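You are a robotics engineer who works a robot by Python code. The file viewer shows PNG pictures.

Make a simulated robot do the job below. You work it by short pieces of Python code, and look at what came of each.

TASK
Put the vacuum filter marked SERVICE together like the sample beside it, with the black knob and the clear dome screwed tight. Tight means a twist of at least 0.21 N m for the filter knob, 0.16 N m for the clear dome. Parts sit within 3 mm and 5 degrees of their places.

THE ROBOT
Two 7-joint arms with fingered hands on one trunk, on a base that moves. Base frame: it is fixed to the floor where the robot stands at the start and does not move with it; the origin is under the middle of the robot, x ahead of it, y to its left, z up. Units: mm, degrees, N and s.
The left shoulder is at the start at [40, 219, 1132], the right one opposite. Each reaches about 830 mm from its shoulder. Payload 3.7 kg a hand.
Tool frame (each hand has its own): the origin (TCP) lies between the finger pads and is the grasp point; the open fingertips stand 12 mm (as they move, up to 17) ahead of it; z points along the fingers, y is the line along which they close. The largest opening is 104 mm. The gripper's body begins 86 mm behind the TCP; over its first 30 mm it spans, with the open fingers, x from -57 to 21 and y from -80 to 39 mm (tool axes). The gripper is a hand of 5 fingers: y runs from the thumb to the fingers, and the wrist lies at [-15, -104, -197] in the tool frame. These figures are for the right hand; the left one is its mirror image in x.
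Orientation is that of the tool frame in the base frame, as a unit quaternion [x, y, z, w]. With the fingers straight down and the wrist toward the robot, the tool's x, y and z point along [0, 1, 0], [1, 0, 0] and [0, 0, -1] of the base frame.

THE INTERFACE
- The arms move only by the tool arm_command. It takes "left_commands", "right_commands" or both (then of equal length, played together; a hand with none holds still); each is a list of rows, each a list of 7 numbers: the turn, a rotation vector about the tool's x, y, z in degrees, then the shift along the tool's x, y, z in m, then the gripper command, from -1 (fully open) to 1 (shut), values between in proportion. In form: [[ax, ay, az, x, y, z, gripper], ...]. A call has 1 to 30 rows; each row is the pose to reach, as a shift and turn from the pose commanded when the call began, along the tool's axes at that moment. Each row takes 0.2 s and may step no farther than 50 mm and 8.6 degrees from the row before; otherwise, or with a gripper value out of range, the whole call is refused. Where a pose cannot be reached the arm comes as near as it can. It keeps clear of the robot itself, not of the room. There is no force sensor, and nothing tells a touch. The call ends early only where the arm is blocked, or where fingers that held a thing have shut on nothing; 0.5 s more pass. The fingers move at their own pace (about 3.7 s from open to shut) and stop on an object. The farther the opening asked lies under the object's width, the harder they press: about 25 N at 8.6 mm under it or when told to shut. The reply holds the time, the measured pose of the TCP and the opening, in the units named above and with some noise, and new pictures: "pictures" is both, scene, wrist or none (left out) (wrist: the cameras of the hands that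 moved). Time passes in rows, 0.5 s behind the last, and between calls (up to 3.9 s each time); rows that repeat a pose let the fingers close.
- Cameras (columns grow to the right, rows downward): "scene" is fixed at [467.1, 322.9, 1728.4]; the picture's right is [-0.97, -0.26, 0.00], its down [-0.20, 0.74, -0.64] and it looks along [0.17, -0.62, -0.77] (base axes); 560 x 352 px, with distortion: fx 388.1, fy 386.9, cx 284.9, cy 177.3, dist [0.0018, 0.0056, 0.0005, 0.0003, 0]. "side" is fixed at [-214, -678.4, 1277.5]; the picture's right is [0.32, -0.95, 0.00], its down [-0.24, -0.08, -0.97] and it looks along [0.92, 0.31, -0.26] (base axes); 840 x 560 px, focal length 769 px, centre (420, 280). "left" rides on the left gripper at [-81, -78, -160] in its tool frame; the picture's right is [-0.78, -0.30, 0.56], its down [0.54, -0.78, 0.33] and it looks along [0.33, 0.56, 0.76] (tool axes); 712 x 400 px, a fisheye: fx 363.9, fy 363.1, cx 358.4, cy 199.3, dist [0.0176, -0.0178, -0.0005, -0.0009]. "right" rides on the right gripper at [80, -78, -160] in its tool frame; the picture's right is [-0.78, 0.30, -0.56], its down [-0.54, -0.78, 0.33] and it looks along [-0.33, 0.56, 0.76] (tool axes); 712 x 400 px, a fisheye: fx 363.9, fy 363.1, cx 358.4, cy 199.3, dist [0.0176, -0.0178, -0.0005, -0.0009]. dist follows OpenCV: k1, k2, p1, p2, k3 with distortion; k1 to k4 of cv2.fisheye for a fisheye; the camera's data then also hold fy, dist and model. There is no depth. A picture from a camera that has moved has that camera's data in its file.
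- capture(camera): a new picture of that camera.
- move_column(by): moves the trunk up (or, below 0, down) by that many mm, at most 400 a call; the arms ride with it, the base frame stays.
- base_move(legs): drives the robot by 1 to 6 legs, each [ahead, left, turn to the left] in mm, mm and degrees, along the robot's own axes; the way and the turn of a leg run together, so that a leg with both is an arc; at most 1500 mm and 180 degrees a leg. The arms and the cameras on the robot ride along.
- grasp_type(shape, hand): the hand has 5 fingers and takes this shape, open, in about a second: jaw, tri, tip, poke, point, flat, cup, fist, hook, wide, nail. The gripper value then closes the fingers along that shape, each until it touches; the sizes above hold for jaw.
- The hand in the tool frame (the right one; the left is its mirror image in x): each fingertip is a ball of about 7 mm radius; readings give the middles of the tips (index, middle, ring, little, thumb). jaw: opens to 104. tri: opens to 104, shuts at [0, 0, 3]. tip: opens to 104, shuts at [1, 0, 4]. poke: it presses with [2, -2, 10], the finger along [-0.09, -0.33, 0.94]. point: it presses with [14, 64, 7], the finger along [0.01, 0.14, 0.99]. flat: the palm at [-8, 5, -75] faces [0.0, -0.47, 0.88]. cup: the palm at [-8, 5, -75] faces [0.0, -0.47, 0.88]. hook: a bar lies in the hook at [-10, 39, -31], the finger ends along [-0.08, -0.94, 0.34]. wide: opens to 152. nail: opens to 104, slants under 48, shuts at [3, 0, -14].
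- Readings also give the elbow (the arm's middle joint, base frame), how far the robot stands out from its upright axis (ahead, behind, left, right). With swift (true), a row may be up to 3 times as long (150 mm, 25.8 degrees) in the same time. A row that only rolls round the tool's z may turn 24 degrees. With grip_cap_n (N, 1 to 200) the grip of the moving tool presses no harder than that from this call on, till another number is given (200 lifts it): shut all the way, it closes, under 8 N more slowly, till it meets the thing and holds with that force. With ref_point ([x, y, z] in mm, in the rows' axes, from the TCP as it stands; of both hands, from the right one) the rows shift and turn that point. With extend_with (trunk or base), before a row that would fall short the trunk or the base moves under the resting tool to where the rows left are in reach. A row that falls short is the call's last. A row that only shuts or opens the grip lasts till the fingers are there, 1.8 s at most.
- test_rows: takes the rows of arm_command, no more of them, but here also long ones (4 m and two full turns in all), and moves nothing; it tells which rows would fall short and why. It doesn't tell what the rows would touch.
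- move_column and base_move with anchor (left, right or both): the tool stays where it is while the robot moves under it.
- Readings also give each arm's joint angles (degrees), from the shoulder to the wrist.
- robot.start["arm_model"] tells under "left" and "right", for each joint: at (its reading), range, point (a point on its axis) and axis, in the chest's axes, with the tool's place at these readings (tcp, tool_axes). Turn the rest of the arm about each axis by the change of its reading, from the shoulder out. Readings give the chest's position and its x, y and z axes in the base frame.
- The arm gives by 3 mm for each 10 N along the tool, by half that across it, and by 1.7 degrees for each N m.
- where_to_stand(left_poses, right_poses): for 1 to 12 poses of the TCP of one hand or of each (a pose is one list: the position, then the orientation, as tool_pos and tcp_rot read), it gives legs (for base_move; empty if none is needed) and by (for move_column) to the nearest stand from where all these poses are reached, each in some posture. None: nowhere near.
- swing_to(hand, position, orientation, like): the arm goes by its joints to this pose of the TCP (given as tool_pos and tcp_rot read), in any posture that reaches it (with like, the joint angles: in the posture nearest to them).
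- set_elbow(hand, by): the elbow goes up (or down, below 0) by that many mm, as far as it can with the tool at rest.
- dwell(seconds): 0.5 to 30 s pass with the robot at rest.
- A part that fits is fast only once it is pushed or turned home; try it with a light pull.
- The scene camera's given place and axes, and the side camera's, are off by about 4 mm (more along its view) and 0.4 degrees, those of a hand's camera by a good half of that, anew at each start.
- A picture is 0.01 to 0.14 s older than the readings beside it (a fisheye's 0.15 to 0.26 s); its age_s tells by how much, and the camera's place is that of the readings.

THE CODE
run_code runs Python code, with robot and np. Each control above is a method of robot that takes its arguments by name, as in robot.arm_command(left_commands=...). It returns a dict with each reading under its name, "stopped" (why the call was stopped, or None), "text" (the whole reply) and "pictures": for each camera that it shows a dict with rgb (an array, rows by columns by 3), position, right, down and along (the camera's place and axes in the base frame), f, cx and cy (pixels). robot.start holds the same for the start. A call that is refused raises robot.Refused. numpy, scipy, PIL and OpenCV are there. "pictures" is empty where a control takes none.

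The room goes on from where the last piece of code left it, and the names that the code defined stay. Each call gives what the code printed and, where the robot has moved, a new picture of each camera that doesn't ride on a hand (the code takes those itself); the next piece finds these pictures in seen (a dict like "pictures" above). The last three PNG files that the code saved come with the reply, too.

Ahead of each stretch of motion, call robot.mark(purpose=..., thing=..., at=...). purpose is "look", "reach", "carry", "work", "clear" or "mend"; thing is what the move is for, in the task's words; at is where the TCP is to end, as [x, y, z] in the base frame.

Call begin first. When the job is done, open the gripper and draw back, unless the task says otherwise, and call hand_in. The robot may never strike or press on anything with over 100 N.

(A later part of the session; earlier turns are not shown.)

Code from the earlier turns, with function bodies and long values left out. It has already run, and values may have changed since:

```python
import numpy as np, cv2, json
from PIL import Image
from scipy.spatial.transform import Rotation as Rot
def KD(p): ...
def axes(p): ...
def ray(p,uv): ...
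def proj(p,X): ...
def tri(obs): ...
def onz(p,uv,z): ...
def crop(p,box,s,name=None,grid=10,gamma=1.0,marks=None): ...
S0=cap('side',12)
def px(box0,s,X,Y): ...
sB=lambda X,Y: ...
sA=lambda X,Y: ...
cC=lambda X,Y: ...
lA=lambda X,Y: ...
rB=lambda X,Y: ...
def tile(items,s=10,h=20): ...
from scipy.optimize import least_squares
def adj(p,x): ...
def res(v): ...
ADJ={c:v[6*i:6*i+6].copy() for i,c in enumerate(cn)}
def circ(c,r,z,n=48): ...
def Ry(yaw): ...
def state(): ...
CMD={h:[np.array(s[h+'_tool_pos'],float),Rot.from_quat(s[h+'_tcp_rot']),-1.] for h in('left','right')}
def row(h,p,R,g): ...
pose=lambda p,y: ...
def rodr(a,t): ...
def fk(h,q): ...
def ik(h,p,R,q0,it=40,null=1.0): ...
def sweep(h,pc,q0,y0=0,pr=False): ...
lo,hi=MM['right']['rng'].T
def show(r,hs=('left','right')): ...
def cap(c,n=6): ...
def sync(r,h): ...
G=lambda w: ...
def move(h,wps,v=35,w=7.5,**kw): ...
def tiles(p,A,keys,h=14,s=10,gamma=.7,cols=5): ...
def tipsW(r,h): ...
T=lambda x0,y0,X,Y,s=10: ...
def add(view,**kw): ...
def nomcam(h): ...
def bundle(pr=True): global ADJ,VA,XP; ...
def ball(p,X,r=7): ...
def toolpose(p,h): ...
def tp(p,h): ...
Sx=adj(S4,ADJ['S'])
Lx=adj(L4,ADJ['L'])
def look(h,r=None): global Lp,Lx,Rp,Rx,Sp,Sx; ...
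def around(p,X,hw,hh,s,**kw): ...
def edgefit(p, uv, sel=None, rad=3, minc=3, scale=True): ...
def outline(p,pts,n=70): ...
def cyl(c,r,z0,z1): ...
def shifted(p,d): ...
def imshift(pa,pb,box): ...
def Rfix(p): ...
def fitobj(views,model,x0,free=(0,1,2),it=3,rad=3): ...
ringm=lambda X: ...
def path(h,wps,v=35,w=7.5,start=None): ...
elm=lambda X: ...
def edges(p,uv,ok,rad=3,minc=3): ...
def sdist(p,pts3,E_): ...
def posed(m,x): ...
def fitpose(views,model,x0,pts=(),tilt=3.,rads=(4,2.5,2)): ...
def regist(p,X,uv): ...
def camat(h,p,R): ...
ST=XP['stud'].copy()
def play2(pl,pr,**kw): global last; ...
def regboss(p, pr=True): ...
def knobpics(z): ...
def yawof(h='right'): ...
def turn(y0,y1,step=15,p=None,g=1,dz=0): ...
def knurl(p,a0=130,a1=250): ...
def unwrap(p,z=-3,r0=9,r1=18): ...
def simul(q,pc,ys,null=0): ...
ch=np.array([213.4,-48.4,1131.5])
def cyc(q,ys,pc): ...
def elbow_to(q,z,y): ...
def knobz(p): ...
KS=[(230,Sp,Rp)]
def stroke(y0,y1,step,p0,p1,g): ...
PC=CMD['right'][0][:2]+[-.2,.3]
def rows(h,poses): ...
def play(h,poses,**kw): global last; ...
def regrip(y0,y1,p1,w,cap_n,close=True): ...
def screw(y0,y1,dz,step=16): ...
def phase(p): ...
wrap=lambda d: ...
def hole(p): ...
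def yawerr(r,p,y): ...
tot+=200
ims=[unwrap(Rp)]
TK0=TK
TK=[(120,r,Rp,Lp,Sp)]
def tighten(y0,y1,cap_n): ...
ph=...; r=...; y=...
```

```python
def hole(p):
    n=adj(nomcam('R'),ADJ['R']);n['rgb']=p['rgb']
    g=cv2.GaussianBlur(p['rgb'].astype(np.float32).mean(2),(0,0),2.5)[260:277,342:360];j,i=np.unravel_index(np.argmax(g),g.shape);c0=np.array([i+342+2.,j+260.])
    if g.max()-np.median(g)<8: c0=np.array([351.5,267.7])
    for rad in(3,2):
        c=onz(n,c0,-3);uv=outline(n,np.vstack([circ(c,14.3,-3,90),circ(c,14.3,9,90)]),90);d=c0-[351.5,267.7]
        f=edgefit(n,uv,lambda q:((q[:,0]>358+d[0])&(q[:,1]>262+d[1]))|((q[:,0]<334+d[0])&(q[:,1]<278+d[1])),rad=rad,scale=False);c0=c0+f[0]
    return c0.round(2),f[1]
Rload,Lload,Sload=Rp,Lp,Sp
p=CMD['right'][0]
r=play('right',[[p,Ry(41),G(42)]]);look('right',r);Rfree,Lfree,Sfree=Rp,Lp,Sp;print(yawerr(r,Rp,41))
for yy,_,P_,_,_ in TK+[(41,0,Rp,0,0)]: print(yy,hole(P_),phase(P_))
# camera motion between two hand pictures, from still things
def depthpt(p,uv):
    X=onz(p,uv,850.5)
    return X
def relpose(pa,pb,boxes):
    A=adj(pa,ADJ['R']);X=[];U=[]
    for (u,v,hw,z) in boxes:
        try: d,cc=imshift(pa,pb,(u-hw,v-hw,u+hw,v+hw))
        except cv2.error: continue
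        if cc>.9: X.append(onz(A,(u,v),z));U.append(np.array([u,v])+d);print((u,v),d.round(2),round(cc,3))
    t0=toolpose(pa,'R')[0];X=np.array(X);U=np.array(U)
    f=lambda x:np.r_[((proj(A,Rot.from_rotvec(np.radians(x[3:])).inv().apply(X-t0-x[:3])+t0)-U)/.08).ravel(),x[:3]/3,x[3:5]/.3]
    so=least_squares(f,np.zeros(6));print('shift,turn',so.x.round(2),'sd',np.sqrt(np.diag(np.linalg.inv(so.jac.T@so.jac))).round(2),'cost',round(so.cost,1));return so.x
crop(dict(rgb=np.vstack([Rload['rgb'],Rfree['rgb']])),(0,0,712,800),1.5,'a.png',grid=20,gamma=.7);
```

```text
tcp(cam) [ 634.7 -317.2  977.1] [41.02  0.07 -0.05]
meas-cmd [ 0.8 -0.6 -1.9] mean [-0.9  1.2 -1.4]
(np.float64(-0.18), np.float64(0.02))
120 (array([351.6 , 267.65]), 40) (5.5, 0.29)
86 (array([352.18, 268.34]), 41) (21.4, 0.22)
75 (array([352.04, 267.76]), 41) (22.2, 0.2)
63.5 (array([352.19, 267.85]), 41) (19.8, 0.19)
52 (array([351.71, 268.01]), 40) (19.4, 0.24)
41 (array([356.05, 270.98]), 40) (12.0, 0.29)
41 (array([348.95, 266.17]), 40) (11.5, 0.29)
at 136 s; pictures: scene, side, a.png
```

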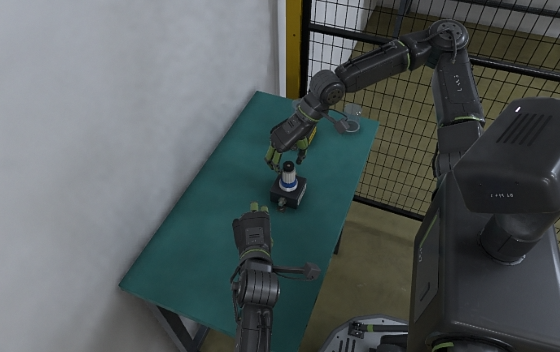

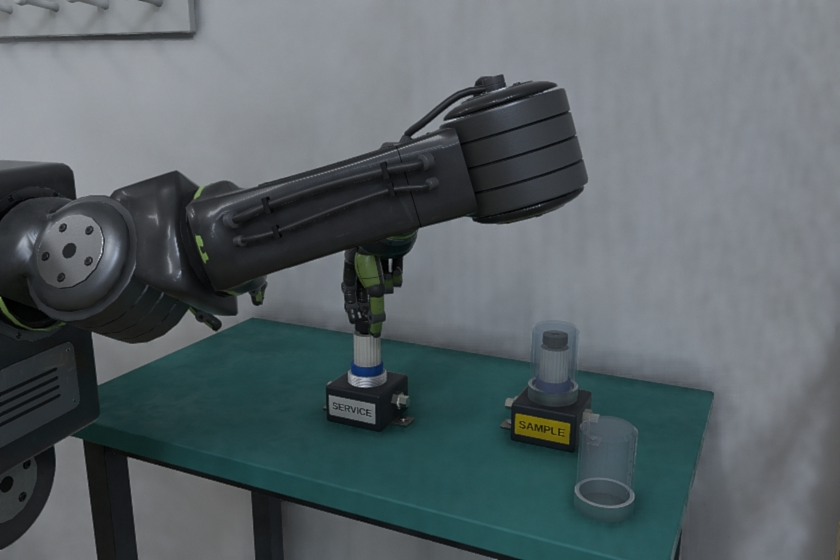

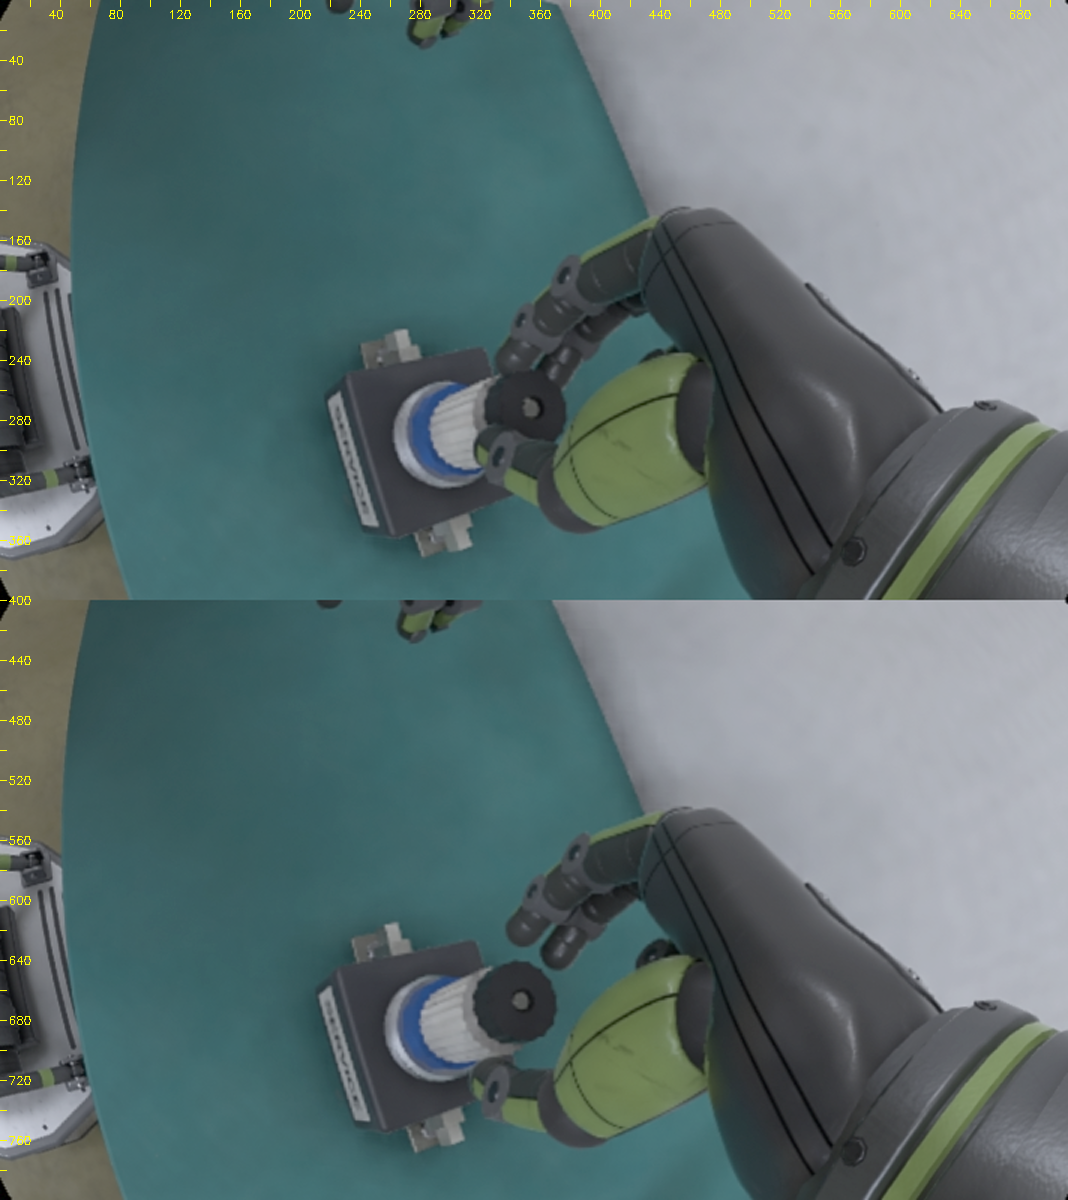

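```python
x=relpose(Rload,Rfree,[(26,182,17,250),(42,318,14,250),(262,232,16,870),(296,356,16,870),(230,270,16,880),(246,340,16,880),(318,236,10,900),(286,18,14,975)])
print('twist N m',-x[5]/1.7)
print(TK[-1][1]['right_joint angles'],r['right_joint angles'])
```

```text
(26, 182) [-3.81 -0.84] 0.994
(42, 318) [-2.62 -0.77] 0.988
(262, 232) [-6.05 -3.89] 0.96
(296, 356) [-5.16 -3.63] 0.948
(230, 270) [-6.15 -3.7 ] 0.986
(246, 340) [-5.56 -3.5 ] 0.987
shift,turn [ 2.71 -4.01  0.54 -0.28 -0.15 -0.73] sd [0.09 0.05 0.19 0.02 0.02 0.03] cost 3.1
twist N m 0.42940175333799563
[-31.0, 110.3, 30.3, 119.9, 106.8, -42.6, -3.8] [-30.7, 110.3, 30.1, 119.7, 106.1, -42.8, -3.2]
at 136 s; pictures: none, as the robot has not moved
```

```python
p=CMD['right'][0]+[-1.0,1.2,.3]
r=play('right',[[p,Ry(41),G(36)],[p,Ry(41),1]],grip_cap_n=25);look('right',r);ph=phase(Rp);print(yawerr(r,Rp,41),hole(Rp),ph);y=41
for y1 in(28,):
    r=tighten(y,y1,25);y=y1;look('right',r);ph2=phase(Rp);sl=(ph2[0]-ph[0]+17)%22.5-17;ph=ph2;TK.append((y,r,Rp,Lp,Sp))
    ye=yawerr(r,Rp,y);print(y,'yawerr',ye,'slip',round(sl,1),hole(Rp),ph,r['right_finger_gap'],np.array(r['right_fingertips'])[[0,1,4]].tolist())
knobpics(980.4)
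```

```text
tcp(cam) [ 632.7 -315.4  978.3] [41.05  0.12 -0.04]
meas-cmd [ 0.  -0.  -0.7] mean [-0.7  1.1 -1.4]
(np.float64(-0.18), np.float64(0.05)) (array([351.81, 267.5 ]), 41) (11.2, 0.28)
tcp(cam) [ 630.1 -314.1  978. ] [28.14  0.15  0.15]
meas-cmd [-2.   1.8 -1.5] mean [-0.9  1.3 -1.3]
28 yawerr (np.float64(0.15), np.float64(0.14)) slip -12.0 (array([353.42, 268.31]), 40) (21.7, 0.27) 20.1 [[8.7, 16.7, 4.1], [-8.2, 17.7, 4.1], [-2.6, -18.1, 1.2]]
box 331 291 scale 8
box 277 197 scale 4
box 406 50 scale 7
at 140 s; pictures: scene, side, a.png
```

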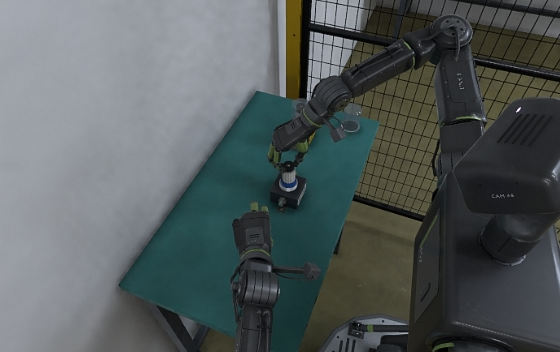

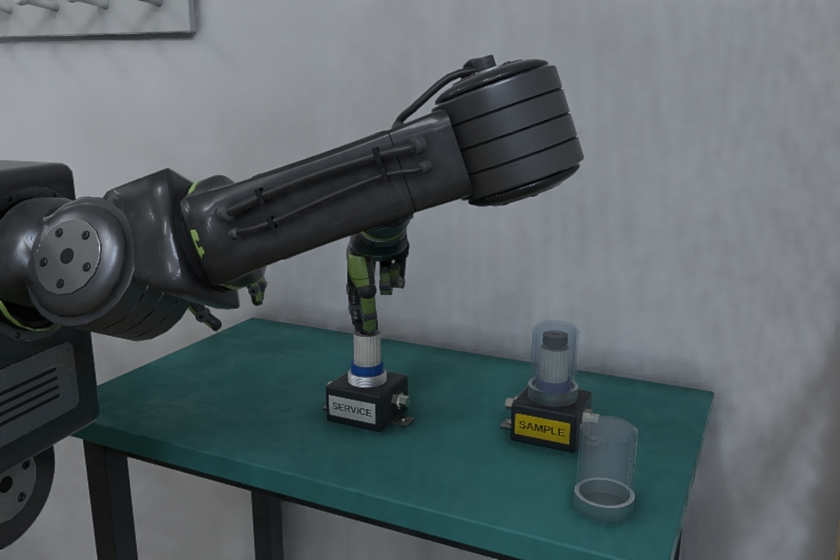

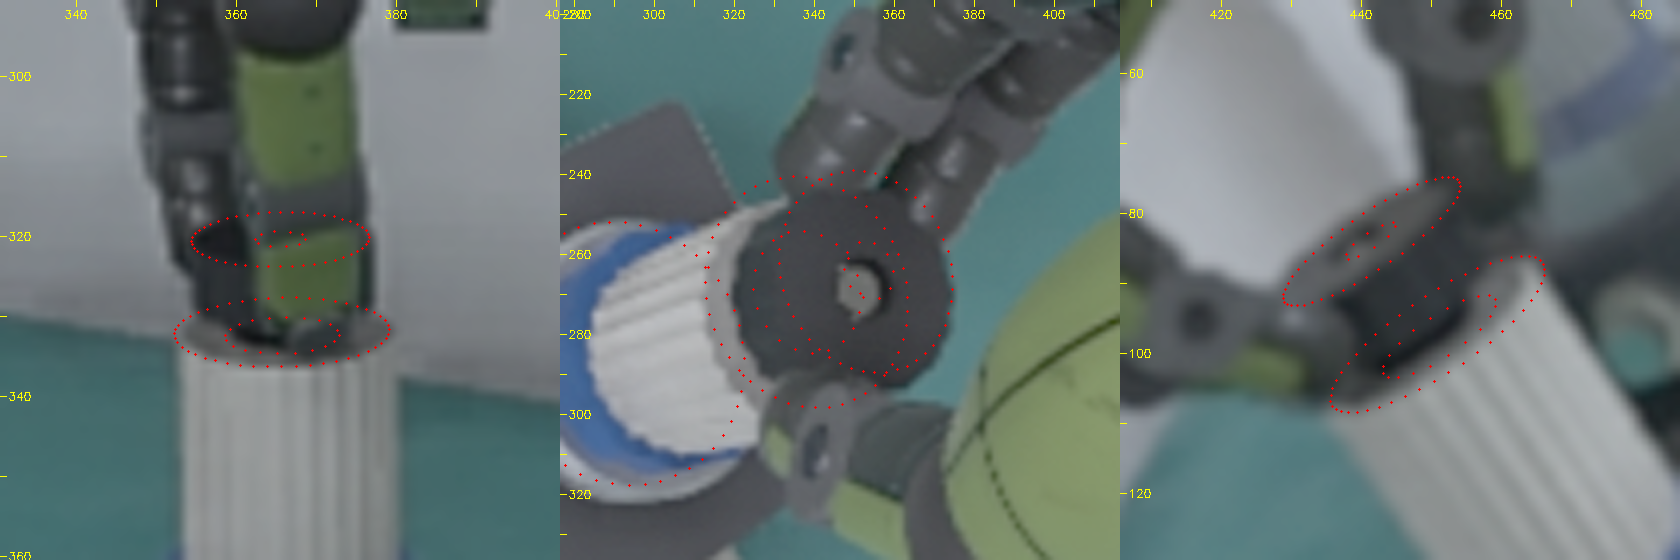

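```python
qa,qb=np.array([-31.0,110.3,30.3,119.9,106.8,-42.6,-3.8]),np.array([-30.7,110.3,30.1,119.7,106.1,-42.8,-3.2])
A_,B_=fk('right',qa),fk('right',qb);print(B_[0]-A_[0],np.degrees(Rot.from_matrix(B_[1]@A_[1].T).as_rotvec()))
for y1 in(17,):
    r=tighten(y,y1,200);y=y1;look('right',r);ph2=phase(Rp);sl=(ph2[0]-ph[0]+17)%22.5-17;ph=ph2;TK.append((y,r,Rp,Lp,Sp))
    ye=yawerr(r,Rp,y);print(y,'yawerr',ye,'slip',round(sl,1),hole(Rp),ph,r['right_finger_gap'],np.array(r['right_fingertips'])[[0,1,4]].tolist())
knobpics(980.4)
```

```text
[ 1.93768128 -3.24314679  0.61203408] [-0.42226724 -0.2101865  -0.59520573]
tcp(cam) [ 631.8 -313.3  978.6] [17.8  -0.11 -0.14]
meas-cmd [-0.6  1.9 -1.3] mean [-0.9  1.4 -1.3]
17 yawerr (np.float64(0.82), np.float64(0.8)) slip -9.4 (array([354.64, 269.09]), 40) (12.3, 0.3) 20.0 [[8.7, 15.0, 2.9], [-9.8, 18.3, 4.2], [-4.7, -17.9, 1.6]]
box 331 291 scale 8
box 275 199 scale 4
box 405 51 scale 7
at 141 s; pictures: scene, side, a.png
```

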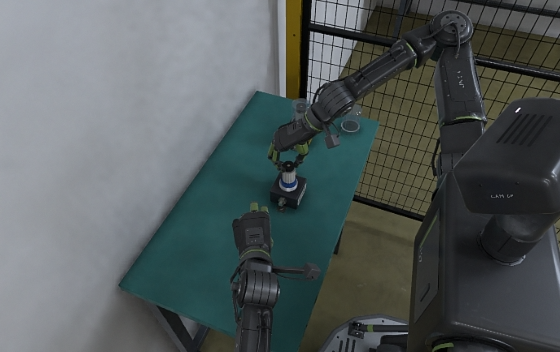

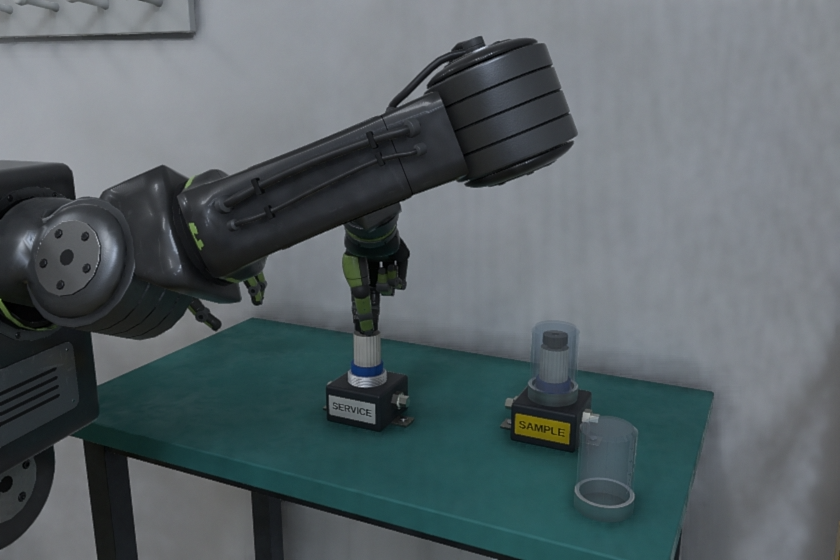

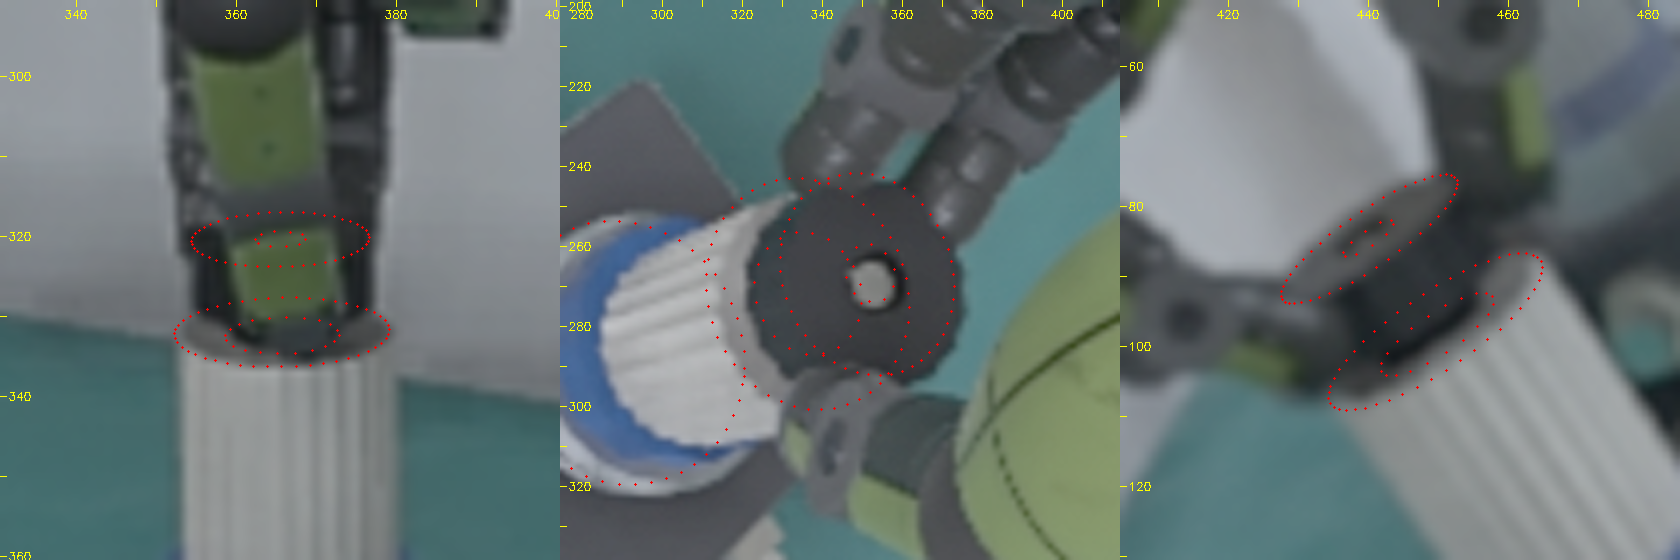

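```python
Rload=Rp
D,e=tri([(VA['S'],sA(573,939)),(VA['C'],cC(573,246))]);Dt,e2=tri([(VA['S'],sA(594,620)),(VA['C'],cC(590,145))]);print(D,Dt)
print('dome moved?',imshift(S0,Sp,(570,470,640,525)))
p=CMD['right'][0];PK=p.copy()
robot.mark(purpose='clear',thing='black knob',at=list(p+[0,0,45]))
r=play('right',[[p,Ry(17),G(44)]]);look('right',r);Rfree=Rp;print(yawerr(r,Rp,17),hole(Rp),phase(Rp))
robot.mark(purpose='reach',thing='clear dome',at=[D[0],D[1],927])
r=move('right',[(p+[0,0,35],Ry(17),G(80)),(p+[-25,-45,58],Ry(19),None),((525,-575,1015),Ry(30),None),((D[0]+3,D[1]+5,992),Ry(30),None),((D[0],D[1]-.5,966),Ry(30),None)],v=33);show(r,['right'])
look('right',r);R30=Rp
M=[circ(D,27.3,Dt[2]),circ(D,29.7,D[2]),circ(D,24.7,D[2]),circ(D,29.7,851)]
around(Rx,D+[0,0,40],110,90,5,name='b.png',gamma=.8,M=M)
crop(dict(rgb=np.vstack([Rload['rgb'],Rfree['rgb']])),(0,0,712,800),1.2,'a.png',grid=20,gamma=.7);
```

```text
[ 508.02425856 -628.74072792  866.06572751] [ 508.24935609 -628.35654804  937.22689573]
dome moved? (array([-0.02156018,  0.00691865], dtype=float32), 0.9921131873764469)
tcp(cam) [ 632.3 -315.3  979. ] [17.13  0.06 -0.11]
meas-cmd [-0.1  0.5 -0.9] mean [-0.8  1.2 -1.2]
(np.float64(-0.01), np.float64(0.13)) (array([351.15, 267.05]), 41) (12.8, 0.3)
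t 146.3 stopped None base [209.7, -43.4, -0.1] chest [211.3, -50.2, 1132.0]
right [508.8, -630.3, 964.7] yaw,ty,tx [29.74 -0.1  -0.06] gap 81.6 
  q [-18.3, 62.4, 60.5, 90.0, 89.2, -102.0, -46.2] elbow [218.0, -557.2, 1002.8] 
  tips [[9.2, 47.3, 3.7], [-9.8, 46.8, 4.5], [-24.7, -6.6, -56.1], [-36.4, -8.1, -61.7], [0.4, -48.9, 3.2]]
tcp(cam) [ 508.3 -629.4  963.5] [29.83 -0.19 -0.09]
meas-cmd [ 0.6 -0.6 -1.9] mean [-0.2  0.5 -1.4]
box 191 192 scale 5
at 146 s; pictures: scene, side, b.png, a.png
```

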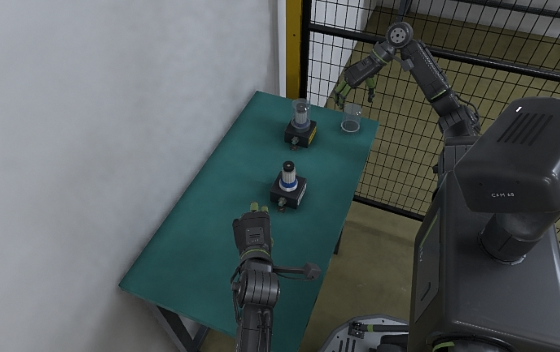

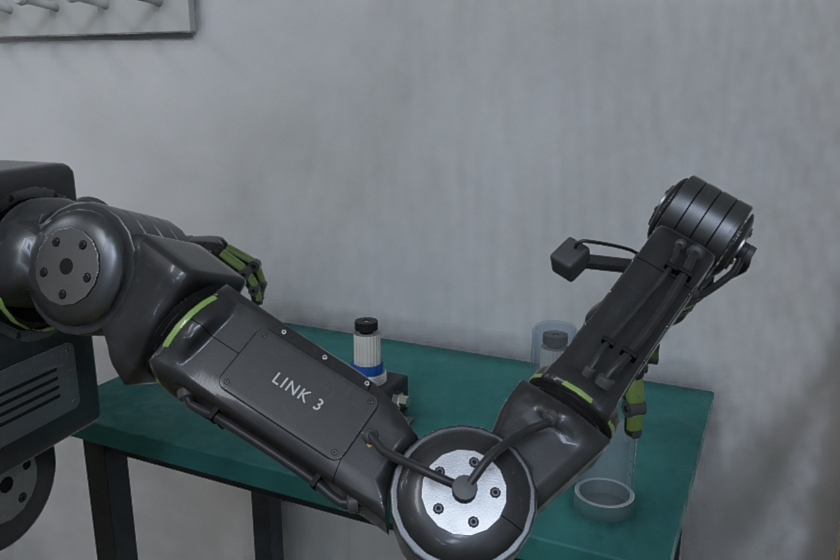

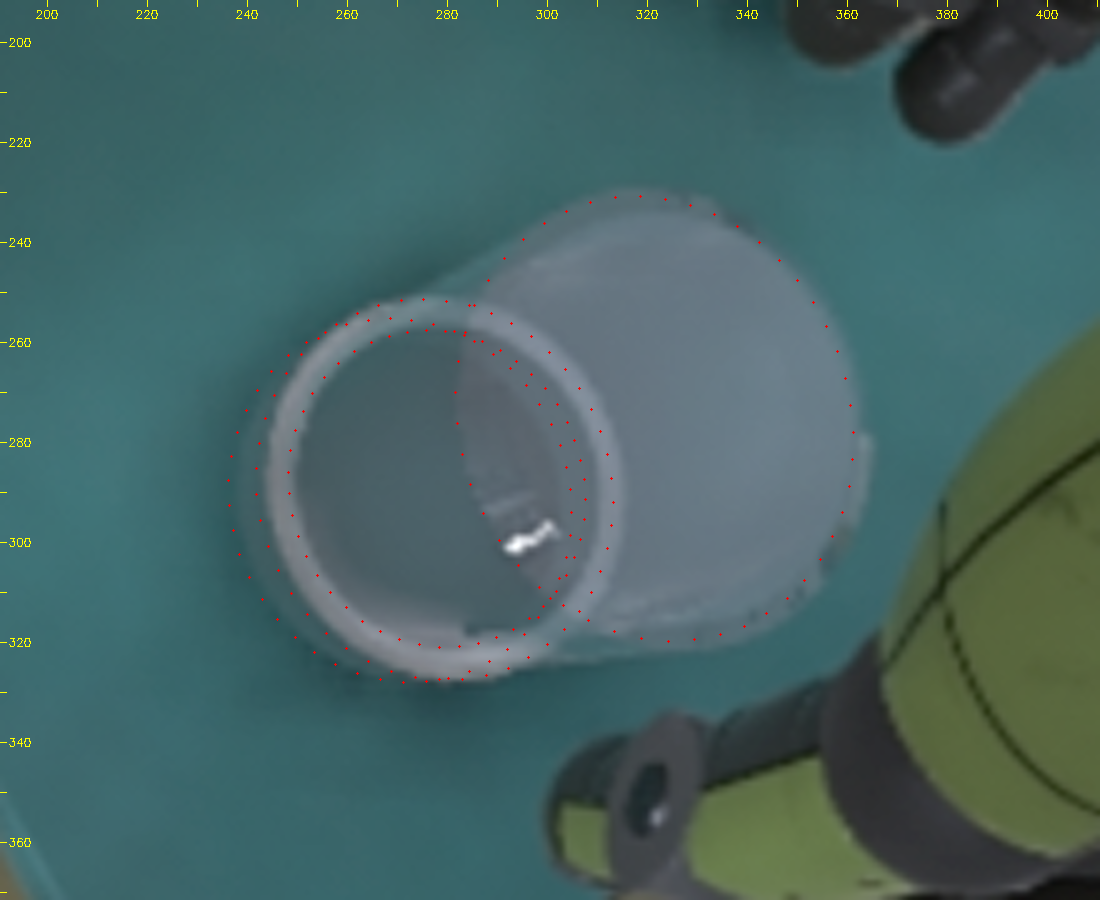

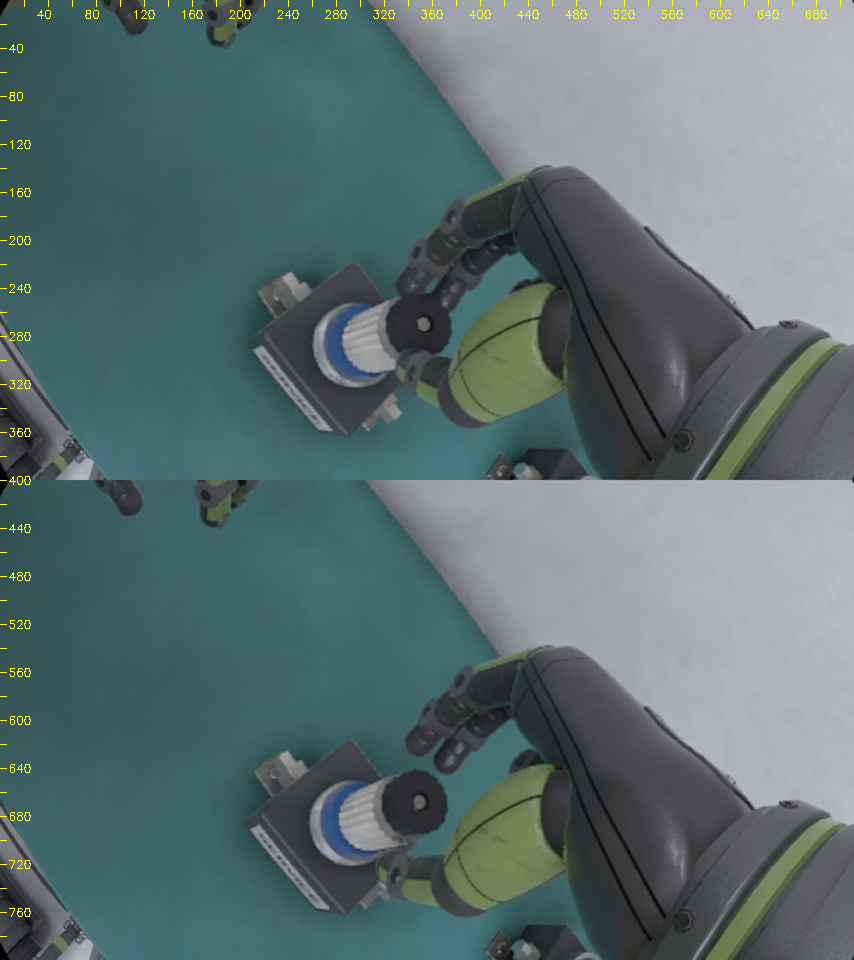

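```python
x=relpose(Rload,Rfree,[(58,378,15,250),(20,350,15,250),(236,245,17,870),(224,300,14,880),(266,348,14,880),(296,228,12,900),(428,388,11,865),(470,384,11,900)]);print('twist',-x[5]/1.7)
p=CMD['right'][0]+[0.3,0.2,-38]
r=move('right',[(p,Ry(30),G(72))],v=15);look('right',r)
DOME=np.vstack([cyl((0,0),29.7,0,15.5),cyl((0,0),27.8,15.5,84),cyl((0,0),25.5,84,87)])
f=edgefit(Rx,outline(Rx,circ(D,29.7,D[2],90)),None,rad=5);print(f)
f2=edgefit(Rx,outline(Rx,DOME+[D[0],D[1],850.5]),lambda uv:uv[:,0]<365,rad=5,minc=1.5);print(f2)
if f[1]>45 and np.abs(f[0][:2]).max()<4 and f2[1]>25 and np.abs(f2[0][:2]).max()<5:
    r=play('right',[[CMD['right'][0],Ry(30),1]],grip_cap_n=10);show(r,['right']);look('right',r)
R31=Rp
around(Rx,D+[0,0,40],110,90,5,name='b.png',gamma=.8,M=M);
```

```text
(58, 378) [-0.06  0.91] 0.978
(20, 350) [0.21 1.79] 0.992
(236, 245) [-2.97 -1.08] 0.98
(224, 300) [-2.5  -0.81] 0.99
(266, 348) [-2.23 -1.28] 0.979
(296, 228) [-2.85 -1.55] 0.968
(428, 388) [-1.31 -2.69] 0.962
(470, 384) [-1.24 -2.95] 0.979
shift,turn [ 0.33 -2.1   0.84  0.02 -0.02 -0.65] sd [0.06 0.04 0.09 0.01 0.01 0.02] cost 31.3
twist 0.3796180060557748
tcp(cam) [ 507.7 -629.4  925.9] [29.8  -0.16 -0.22]
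meas-cmd [-0.  -0.1 -1.6] mean [-0.4  0.6 -1.3]
(array([-1.71120266,  0.72497599, -2.26616891]), 66, np.float64(0.6529059274848296))
(array([1.10596472, 0.5897746 , 0.04196834]), 46, np.float64(0.5499999999999965))
t 149.3 stopped None base [209.7, -43.4, -0.1] chest [211.4, -50.2, 1132.0]
right [509.0, -629.0, 926.8] yaw,ty,tx [29.74 -0.04 -0.16] gap 49.6 
  q [-19.0, 58.6, 58.1, 90.3, 86.9, -98.9, -49.3] elbow [215.7, -548.2, 982.9] 
  tips [[8.2, 31.2, 3.9], [-9.0, 30.7, 4.3], [-25.1, -6.6, -59.8], [-36.1, -7.1, -67.4], [0.2, -34.2, 3.0]]
tcp(cam) [ 507.9 -629.4  926. ] [29.8  -0.15 -0.23]
meas-cmd [ 0.1 -0.2 -1.6] mean [-0.3  0.6 -1.5]
box 219 182 scale 5
at 149 s; pictures: scene, side, b.png
```

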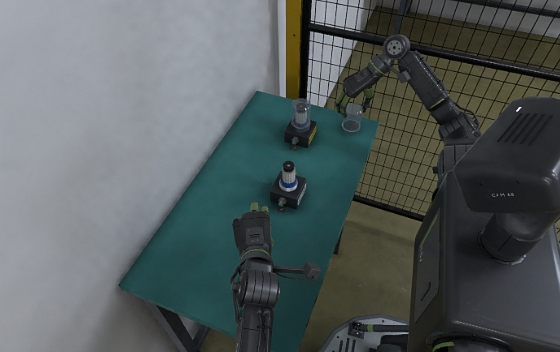

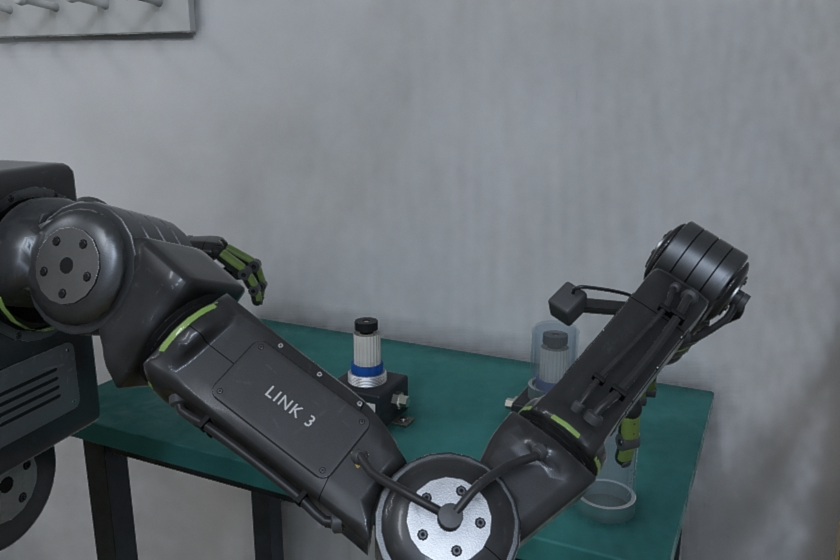

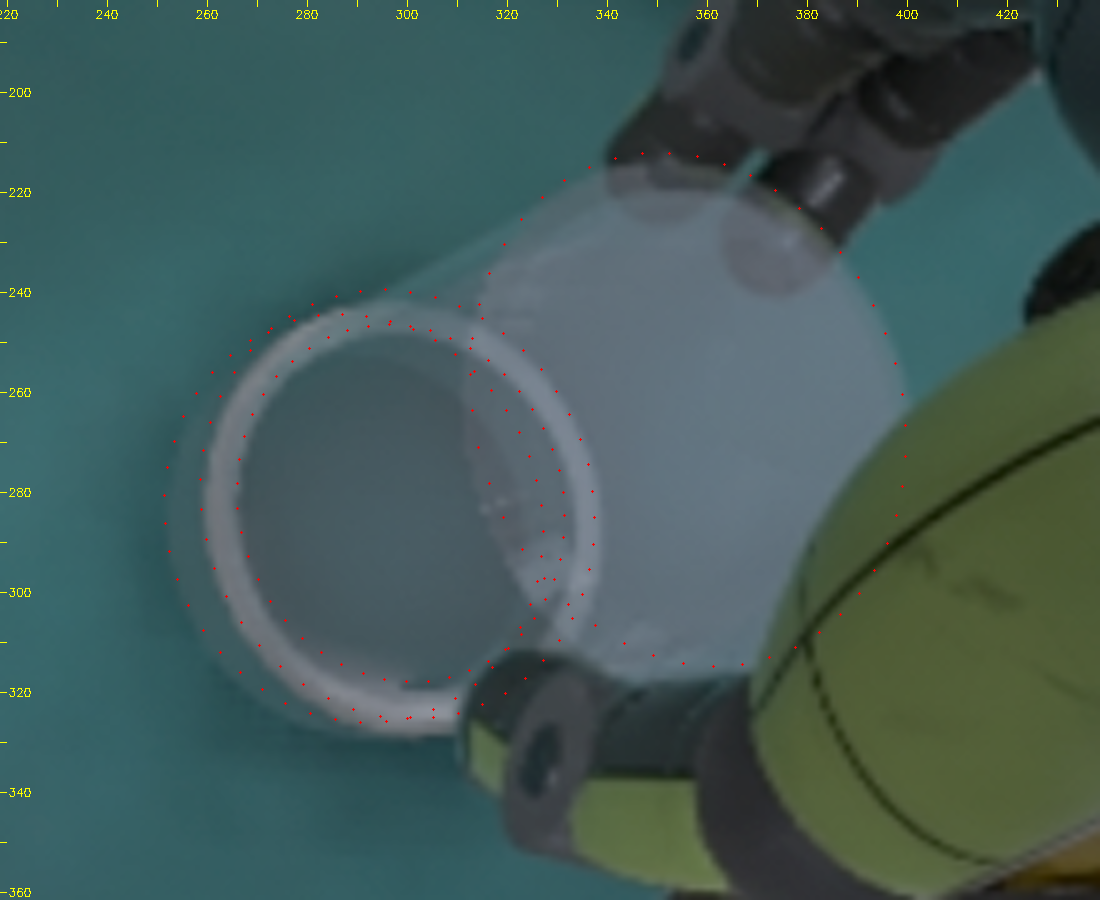

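```python
def simposes(q,poses,sub=3,pr=()):
    q=np.array(q,float);Q=[q];E=[0];prev=CMD['right']
    for k,x in enumerate(poses):
        for u in np.arange(1,sub+1)/sub:
            p=prev[0]+(x[0]-prev[0])*u;R=prev[1]*Rot.from_rotvec(u*(prev[1].inv()*x[1]).as_rotvec())
            q,e,P=ik('right',p-ch,R.as_matrix(),q,8,0);E.append(e)
        Q.append(q);prev=x
        if k+1 in pr: print(k+1,q.round(),(P[3]+ch).round())
    Q=np.array(Q);print('err',round(max(E),1),'max step',np.abs(np.diff(Q,axis=0)).max().round(),'min|j6|',np.abs(Q[:,5]).min().round(),'margin',min((Q-lo).min(),(hi-Q).min()).round())
p0=CMD['right'][0];tg=np.array([633.3,-315.8,1068.])
for ya,yb in[(60,120),(50,90),(80,120)]:
    a=path('right',[(p0+[0,0,30],Ry(30),1),(p0+[10,55,115],Ry((30+ya)/2),1),(p0+[50,165,150],Ry(ya),1),(tg+[-8,-20,8],Ry(yb-12),1),(tg,Ry(yb),1)],v=32,w=8)
    b=path('right',[(tg-[0,0,85],Ry(120),1)],v=15,start=a[-1]);pp=b[-1][0]
    c_=stroke(120,-80,16,pp,pp,1);d_=stroke(-80,120,21,pp,pp,1)
    n=np.cumsum([len(a),len(b),len(c_),len(d_)]);print(ya,yb,n);simposes(r['right_joint angles'],a+b+c_+d_,pr=n)
    print(robot.test_rows(right_commands=rows('right',a+b))['text'].split('\n')[0])
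```

```text
60 120 [18 26 41 53]
18 [-48. 130.  49.  83. 153. -92. -97.] [ 422. -497. 1269.]
26 [ -55.  128.   47.   88.  149.  -82. -102.] [ 431. -505. 1240.]
41 [-46. 145.  44. 117.  95. -92. 146.] [ 454. -436. 1309.]
53 [-61. 126.  56.  88. 144. -85. -98.] [ 431. -513. 1219.]
err 246.3 max step 57.0 min|j6| 1.0 margin 2.0
every row is in reach
50 90 [16 24 39 51]
16 [-41. 121.  47.  94. 147. -75. -69.] [ 376. -531. 1257.]
24 [ -57.  127.   50.   88.  147.  -83. -100.] [ 431. -508. 1232.]
39 [-46. 145.  44. 117.  95. -92. 146.] [ 455. -436. 1309.]
51 [-61. 126.  56.  88. 144. -85. -98.] [ 431. -513. 1219.]
err 3.3 max step 36.0 min|j6| 30.0 margin 2.0
every row is in reach
80 120 [16 24 39 51]
16 [-47. 131.  47.  83. 154. -92. -98.] [ 421. -495. 1273.]
24 [ -54.  129.   45.   88.  150.  -82. -102.] [ 432. -503. 1244.]
39 [-46. 145.  44. 117.  95. -92. 146.] [ 454. -436. 1309.]
51 [-61. 126.  56.  88. 144. -85. -98.] [ 431. -513. 1219.]
err 246.4 max step 57.0 min|j6| 1.0 margin 2.0
every row is in reach
at 149 s; pictures: scene, side
```

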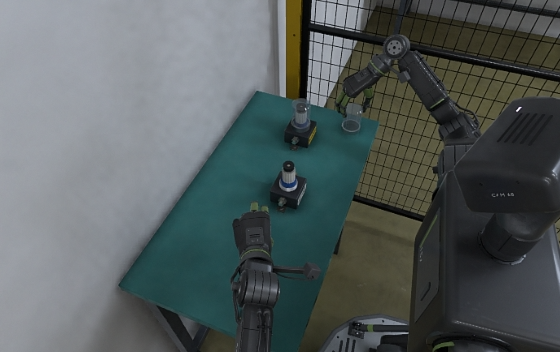

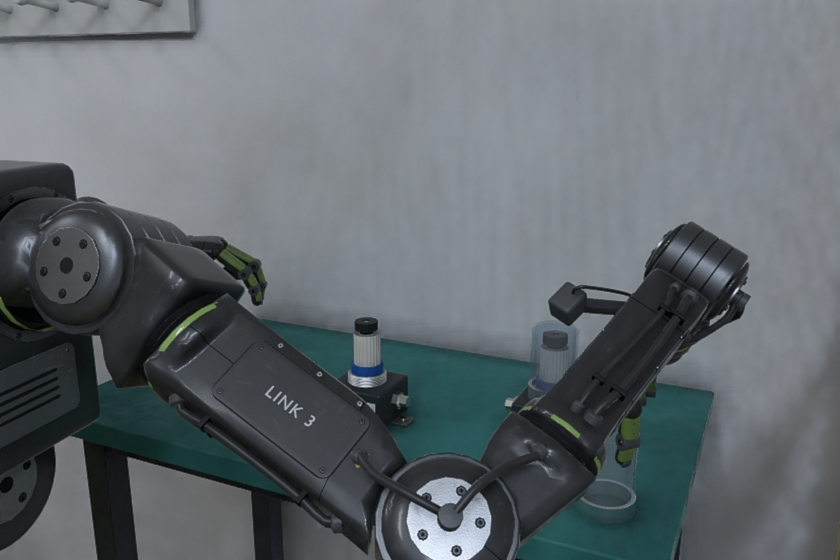

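```python
for ya,yb in[(45,75),(40,60),(30,45),(30,90),(25,105)]:
    a=path('right',[(p0+[0,0,30],Ry(30),1),(p0+[10,55,115],Ry((30+ya)/2),1),(p0+[50,165,150],Ry(ya),1),(tg+[-8,-20,8],Ry(min(yb-5,55)),1),(tg,Ry(yb),1)],v=32,w=8)
    b=path('right',[(tg-[0,0,70],Ry(120),1),(tg-[0,0,85],Ry(120),1)],v=15,start=a[-1]);pp=b[-1][0]
    c_=stroke(120,-80,16,pp,pp,1);d_=stroke(-80,120,21,pp,pp,1)
    n=np.cumsum([len(a),len(b),len(c_)]);print(ya,yb,n);simposes(r['right_joint angles'],a+b+c_,pr=n)
```

```text
45 75 [17 26 41]
17 [-38. 116.  47. 101. 139. -68. -51.] [ 355. -545. 1245.]
26 [-59. 126.  53.  88. 146. -84. -99.] [ 431. -511. 1225.]
41 [-46. 145.  44. 117.  95. -92. 146.] [ 455. -436. 1309.]
err 3.2 max step 29.0 min|j6| 42.0 margin 2.0
40 60 [16 27 42]
16 [-32. 113.  44. 107. 130. -61. -32.] [ 336. -552. 1241.]
27 [-60. 126.  54.  88. 145. -84. -99.] [ 431. -512. 1224.]
42 [-46. 145.  44. 117.  95. -92. 146.] [ 455. -436. 1309.]
err 3.0 max step 29.0 min|j6| 43.0 margin 2.0
30 45 [16 29 44]
16 [-29. 110.  44. 113. 118. -58. -10.] [ 325. -558. 1233.]
29 [-61. 126.  56.  88. 144. -85. -98.] [ 431. -514. 1219.]
44 [-46. 145.  44. 117.  95. -92. 146.] [ 455. -436. 1309.]
err 2.0 max step 28.0 min|j6| 46.0 margin 2.0
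30 90 [19 27 42]
19 [-44. 119.  52.  94. 145. -76. -67.] [ 378. -534. 1246.]
27 [-60. 126.  54.  88. 145. -84. -99.] [ 431. -512. 1224.]
42 [-46. 145.  44. 117.  95. -92. 146.] [ 455. -436. 1309.]
err 2.9 max step 29.0 min|j6| 43.0 margin 2.0
25 105 [21 29 44]
21 [-49. 124.  55.  88. 148. -85. -81.] [ 402. -520. 1250.]
29 [-60. 126.  54.  88. 145. -84. -98.] [ 431. -512. 1223.]
44 [-46. 145.  44. 117.  95. -92. 146.] [ 455. -436. 1309.]
err 2.8 max step 29.0 min|j6| 43.0 margin 2.0
at 149 s; pictures: none, as the robot has not moved
```

```python
robot.mark(purpose='carry',thing='clear dome',at=[633,-314,985])
tg=np.array([633.3,-315.6,1067.])-Ry(105).apply([-.4,-1.3,0])
a=path('right',[(p0+[0,0,30],Ry(30),1),(p0+[10,55,115],Ry(29),1),(p0+[50,165,152],Ry(28),1),(tg+[-14,-35,10],Ry(55),1),(tg,Ry(105),1)],v=30,w=8)
r=play('right',a);show(r,['right']);look('right',r);R32,L32,S32=Rp,Lp,Sp
def domepics(z0,c=None):
    c=ST if c is None else c
    M=[circ(c,29.7,z0),circ(c,29.7,z0+15.5),circ(c,27.3,z0+86.5),circ(ST,24.3,900),circ(ST,4,980.3,10)]
    c=np.array([ST[0],ST[1],z0+25])
    around(Sx,c,50,65,7,name='a.png',gamma=.8,M=M);around(Rx,c+[0,0,15],100,80,5,name='b.png',gamma=.7,M=M);around(Lx,c,80,80,6,name='c.png',gamma=.7,M=M)
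domepics(990)
```

```text
t 154.0 stopped None base [209.7, -43.4, -0.1] chest [213.5, -48.8, 1130.0]
right [633.0, -314.1, 1067.1] yaw,ty,tx [105.06  -0.13  -0.1 ] gap 48.5 
  q [-47.8, 124.3, 54.1, 88.5, 148.5, -84.6, -80.7] elbow [399.8, -517.9, 1251.9] 
  tips [[8.2, 31.2, 3.9], [-9.0, 30.7, 4.3], [-25.2, -5.0, -64.8], [-36.9, -5.8, -70.4], [0.2, -34.2, 3.0]]
tcp(cam) [ 632.8 -313.5 1066.6] [105.2   -0.17  -0.02]
meas-cmd [ 0.3  0.7 -0.1] mean [ 0.1  0.4 -1.3]
box 315 229 scale 7
box 216 198 scale 5
box 338 0 scale 6
at 154 s; pictures: scene, side, a.png, b.png, c.png
```

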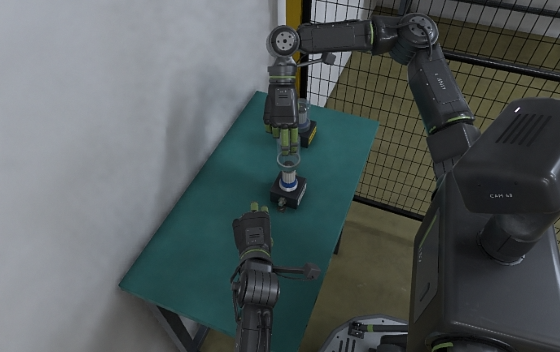

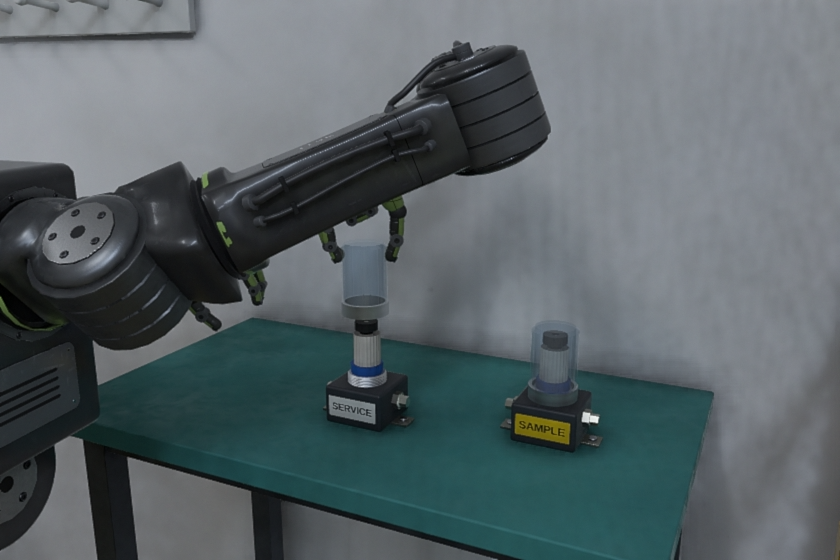

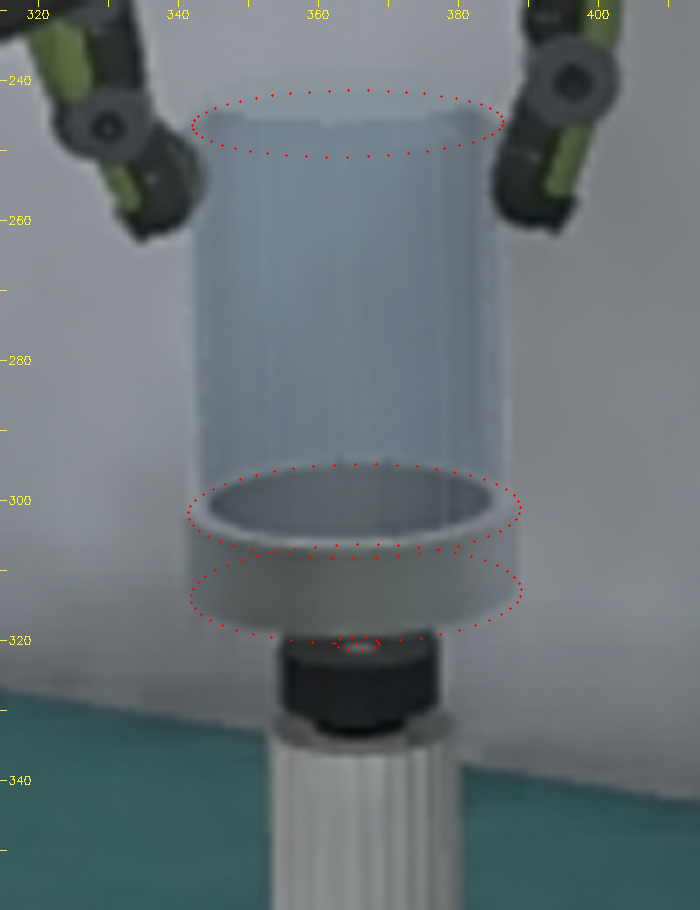

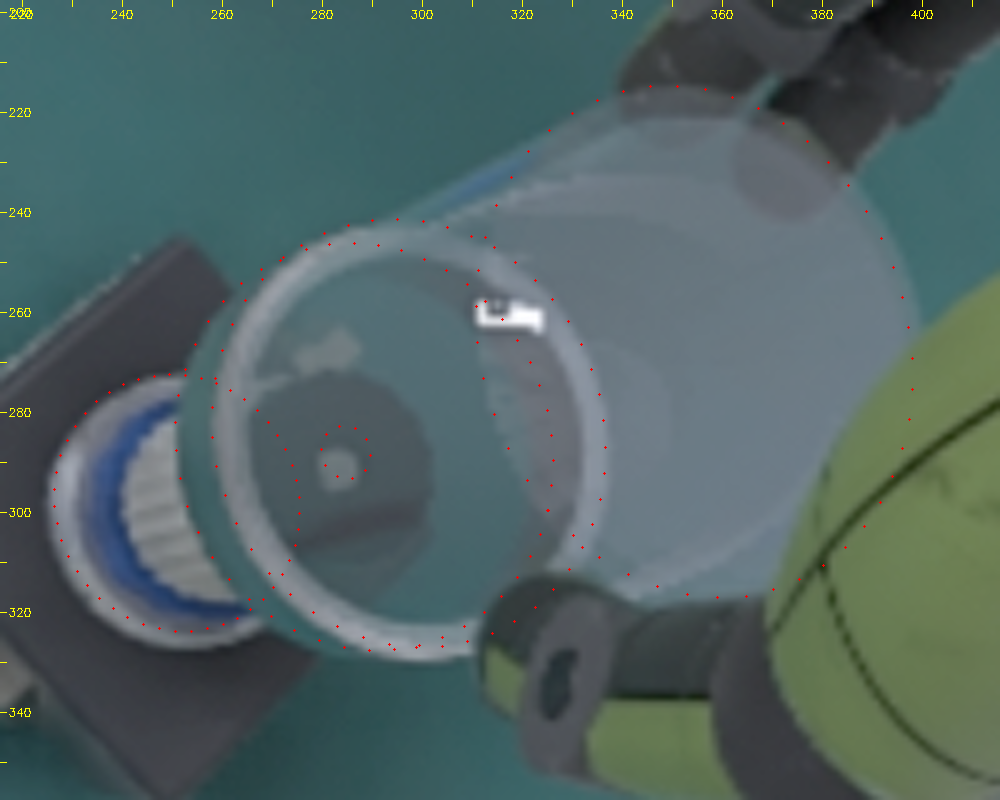

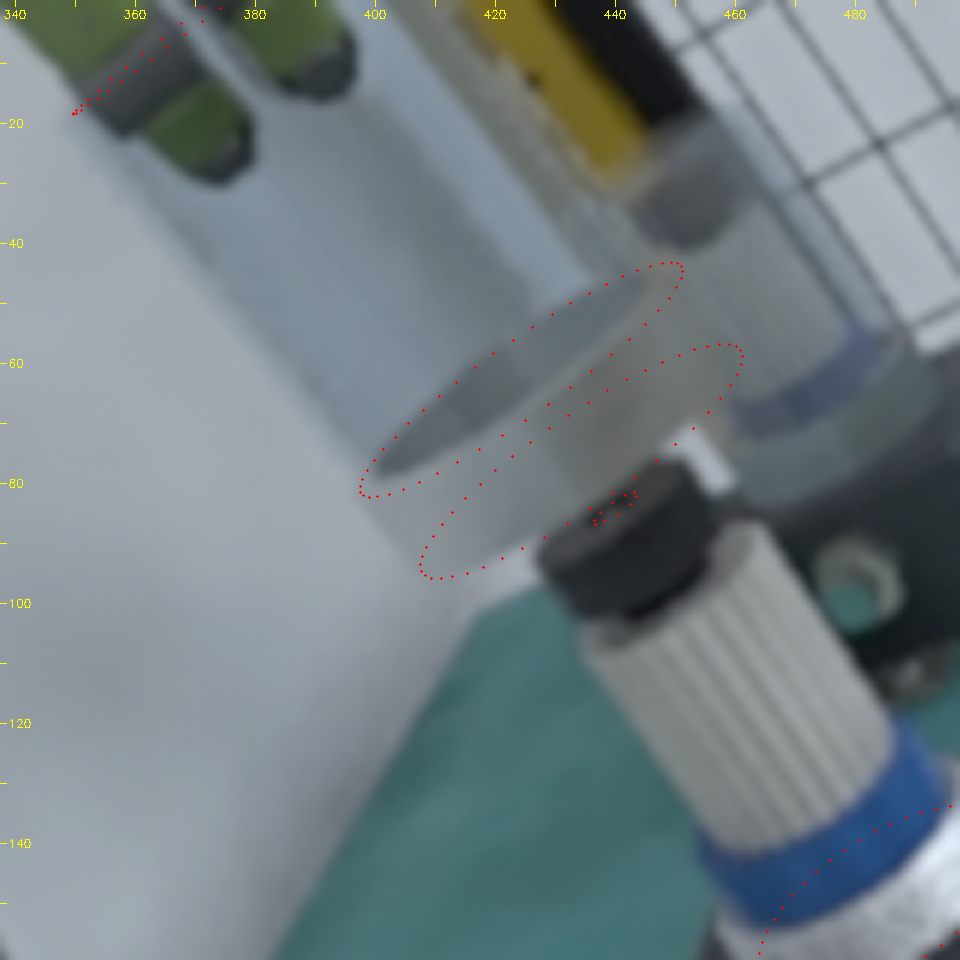

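```python
OD=np.array([-.4,-1.3,0]);AX=np.array([633.3,-315.7])
def dpos(y,z): return np.array([AX[0],AX[1],z])-Ry(y).apply(OD)
r=move('right',[(dpos(120,1010),Ry(120),1),(dpos(120,993.5),Ry(120),1)],v=12);show(r,['right']);look('right',r);R33,L33,S33=Rp,Lp,Sp
domepics(917)
```

```text
t 155.8 stopped None base [209.7, -43.4, -0.1] chest [213.7, -48.9, 1130.0]
right [633.5, -314.0, 991.6] yaw,ty,tx [120.02   0.27  -0.31] gap 48.5 
  q [-57.9, 126.7, 53.7, 87.8, 146.0, -85.1, -97.2] elbow [431.2, -508.4, 1227.1] 
  tips [[8.2, 31.2, 3.9], [-9.0, 30.7, 4.3], [-25.2, -5.0, -64.8], [-36.9, -5.8, -70.4], [0.2, -34.2, 3.0]]
tcp(cam) [ 631.4 -315.1  992.4] [120.     0.19  -0.06]
meas-cmd [ 0.1  0.2 -1.5] mean [ 0.2  0.1 -1.3]
box 316 284 scale 7
box 220 199 scale 5
box 383 36 scale 6
at 156 s; pictures: scene, side, a.png, b.png, c.png
```

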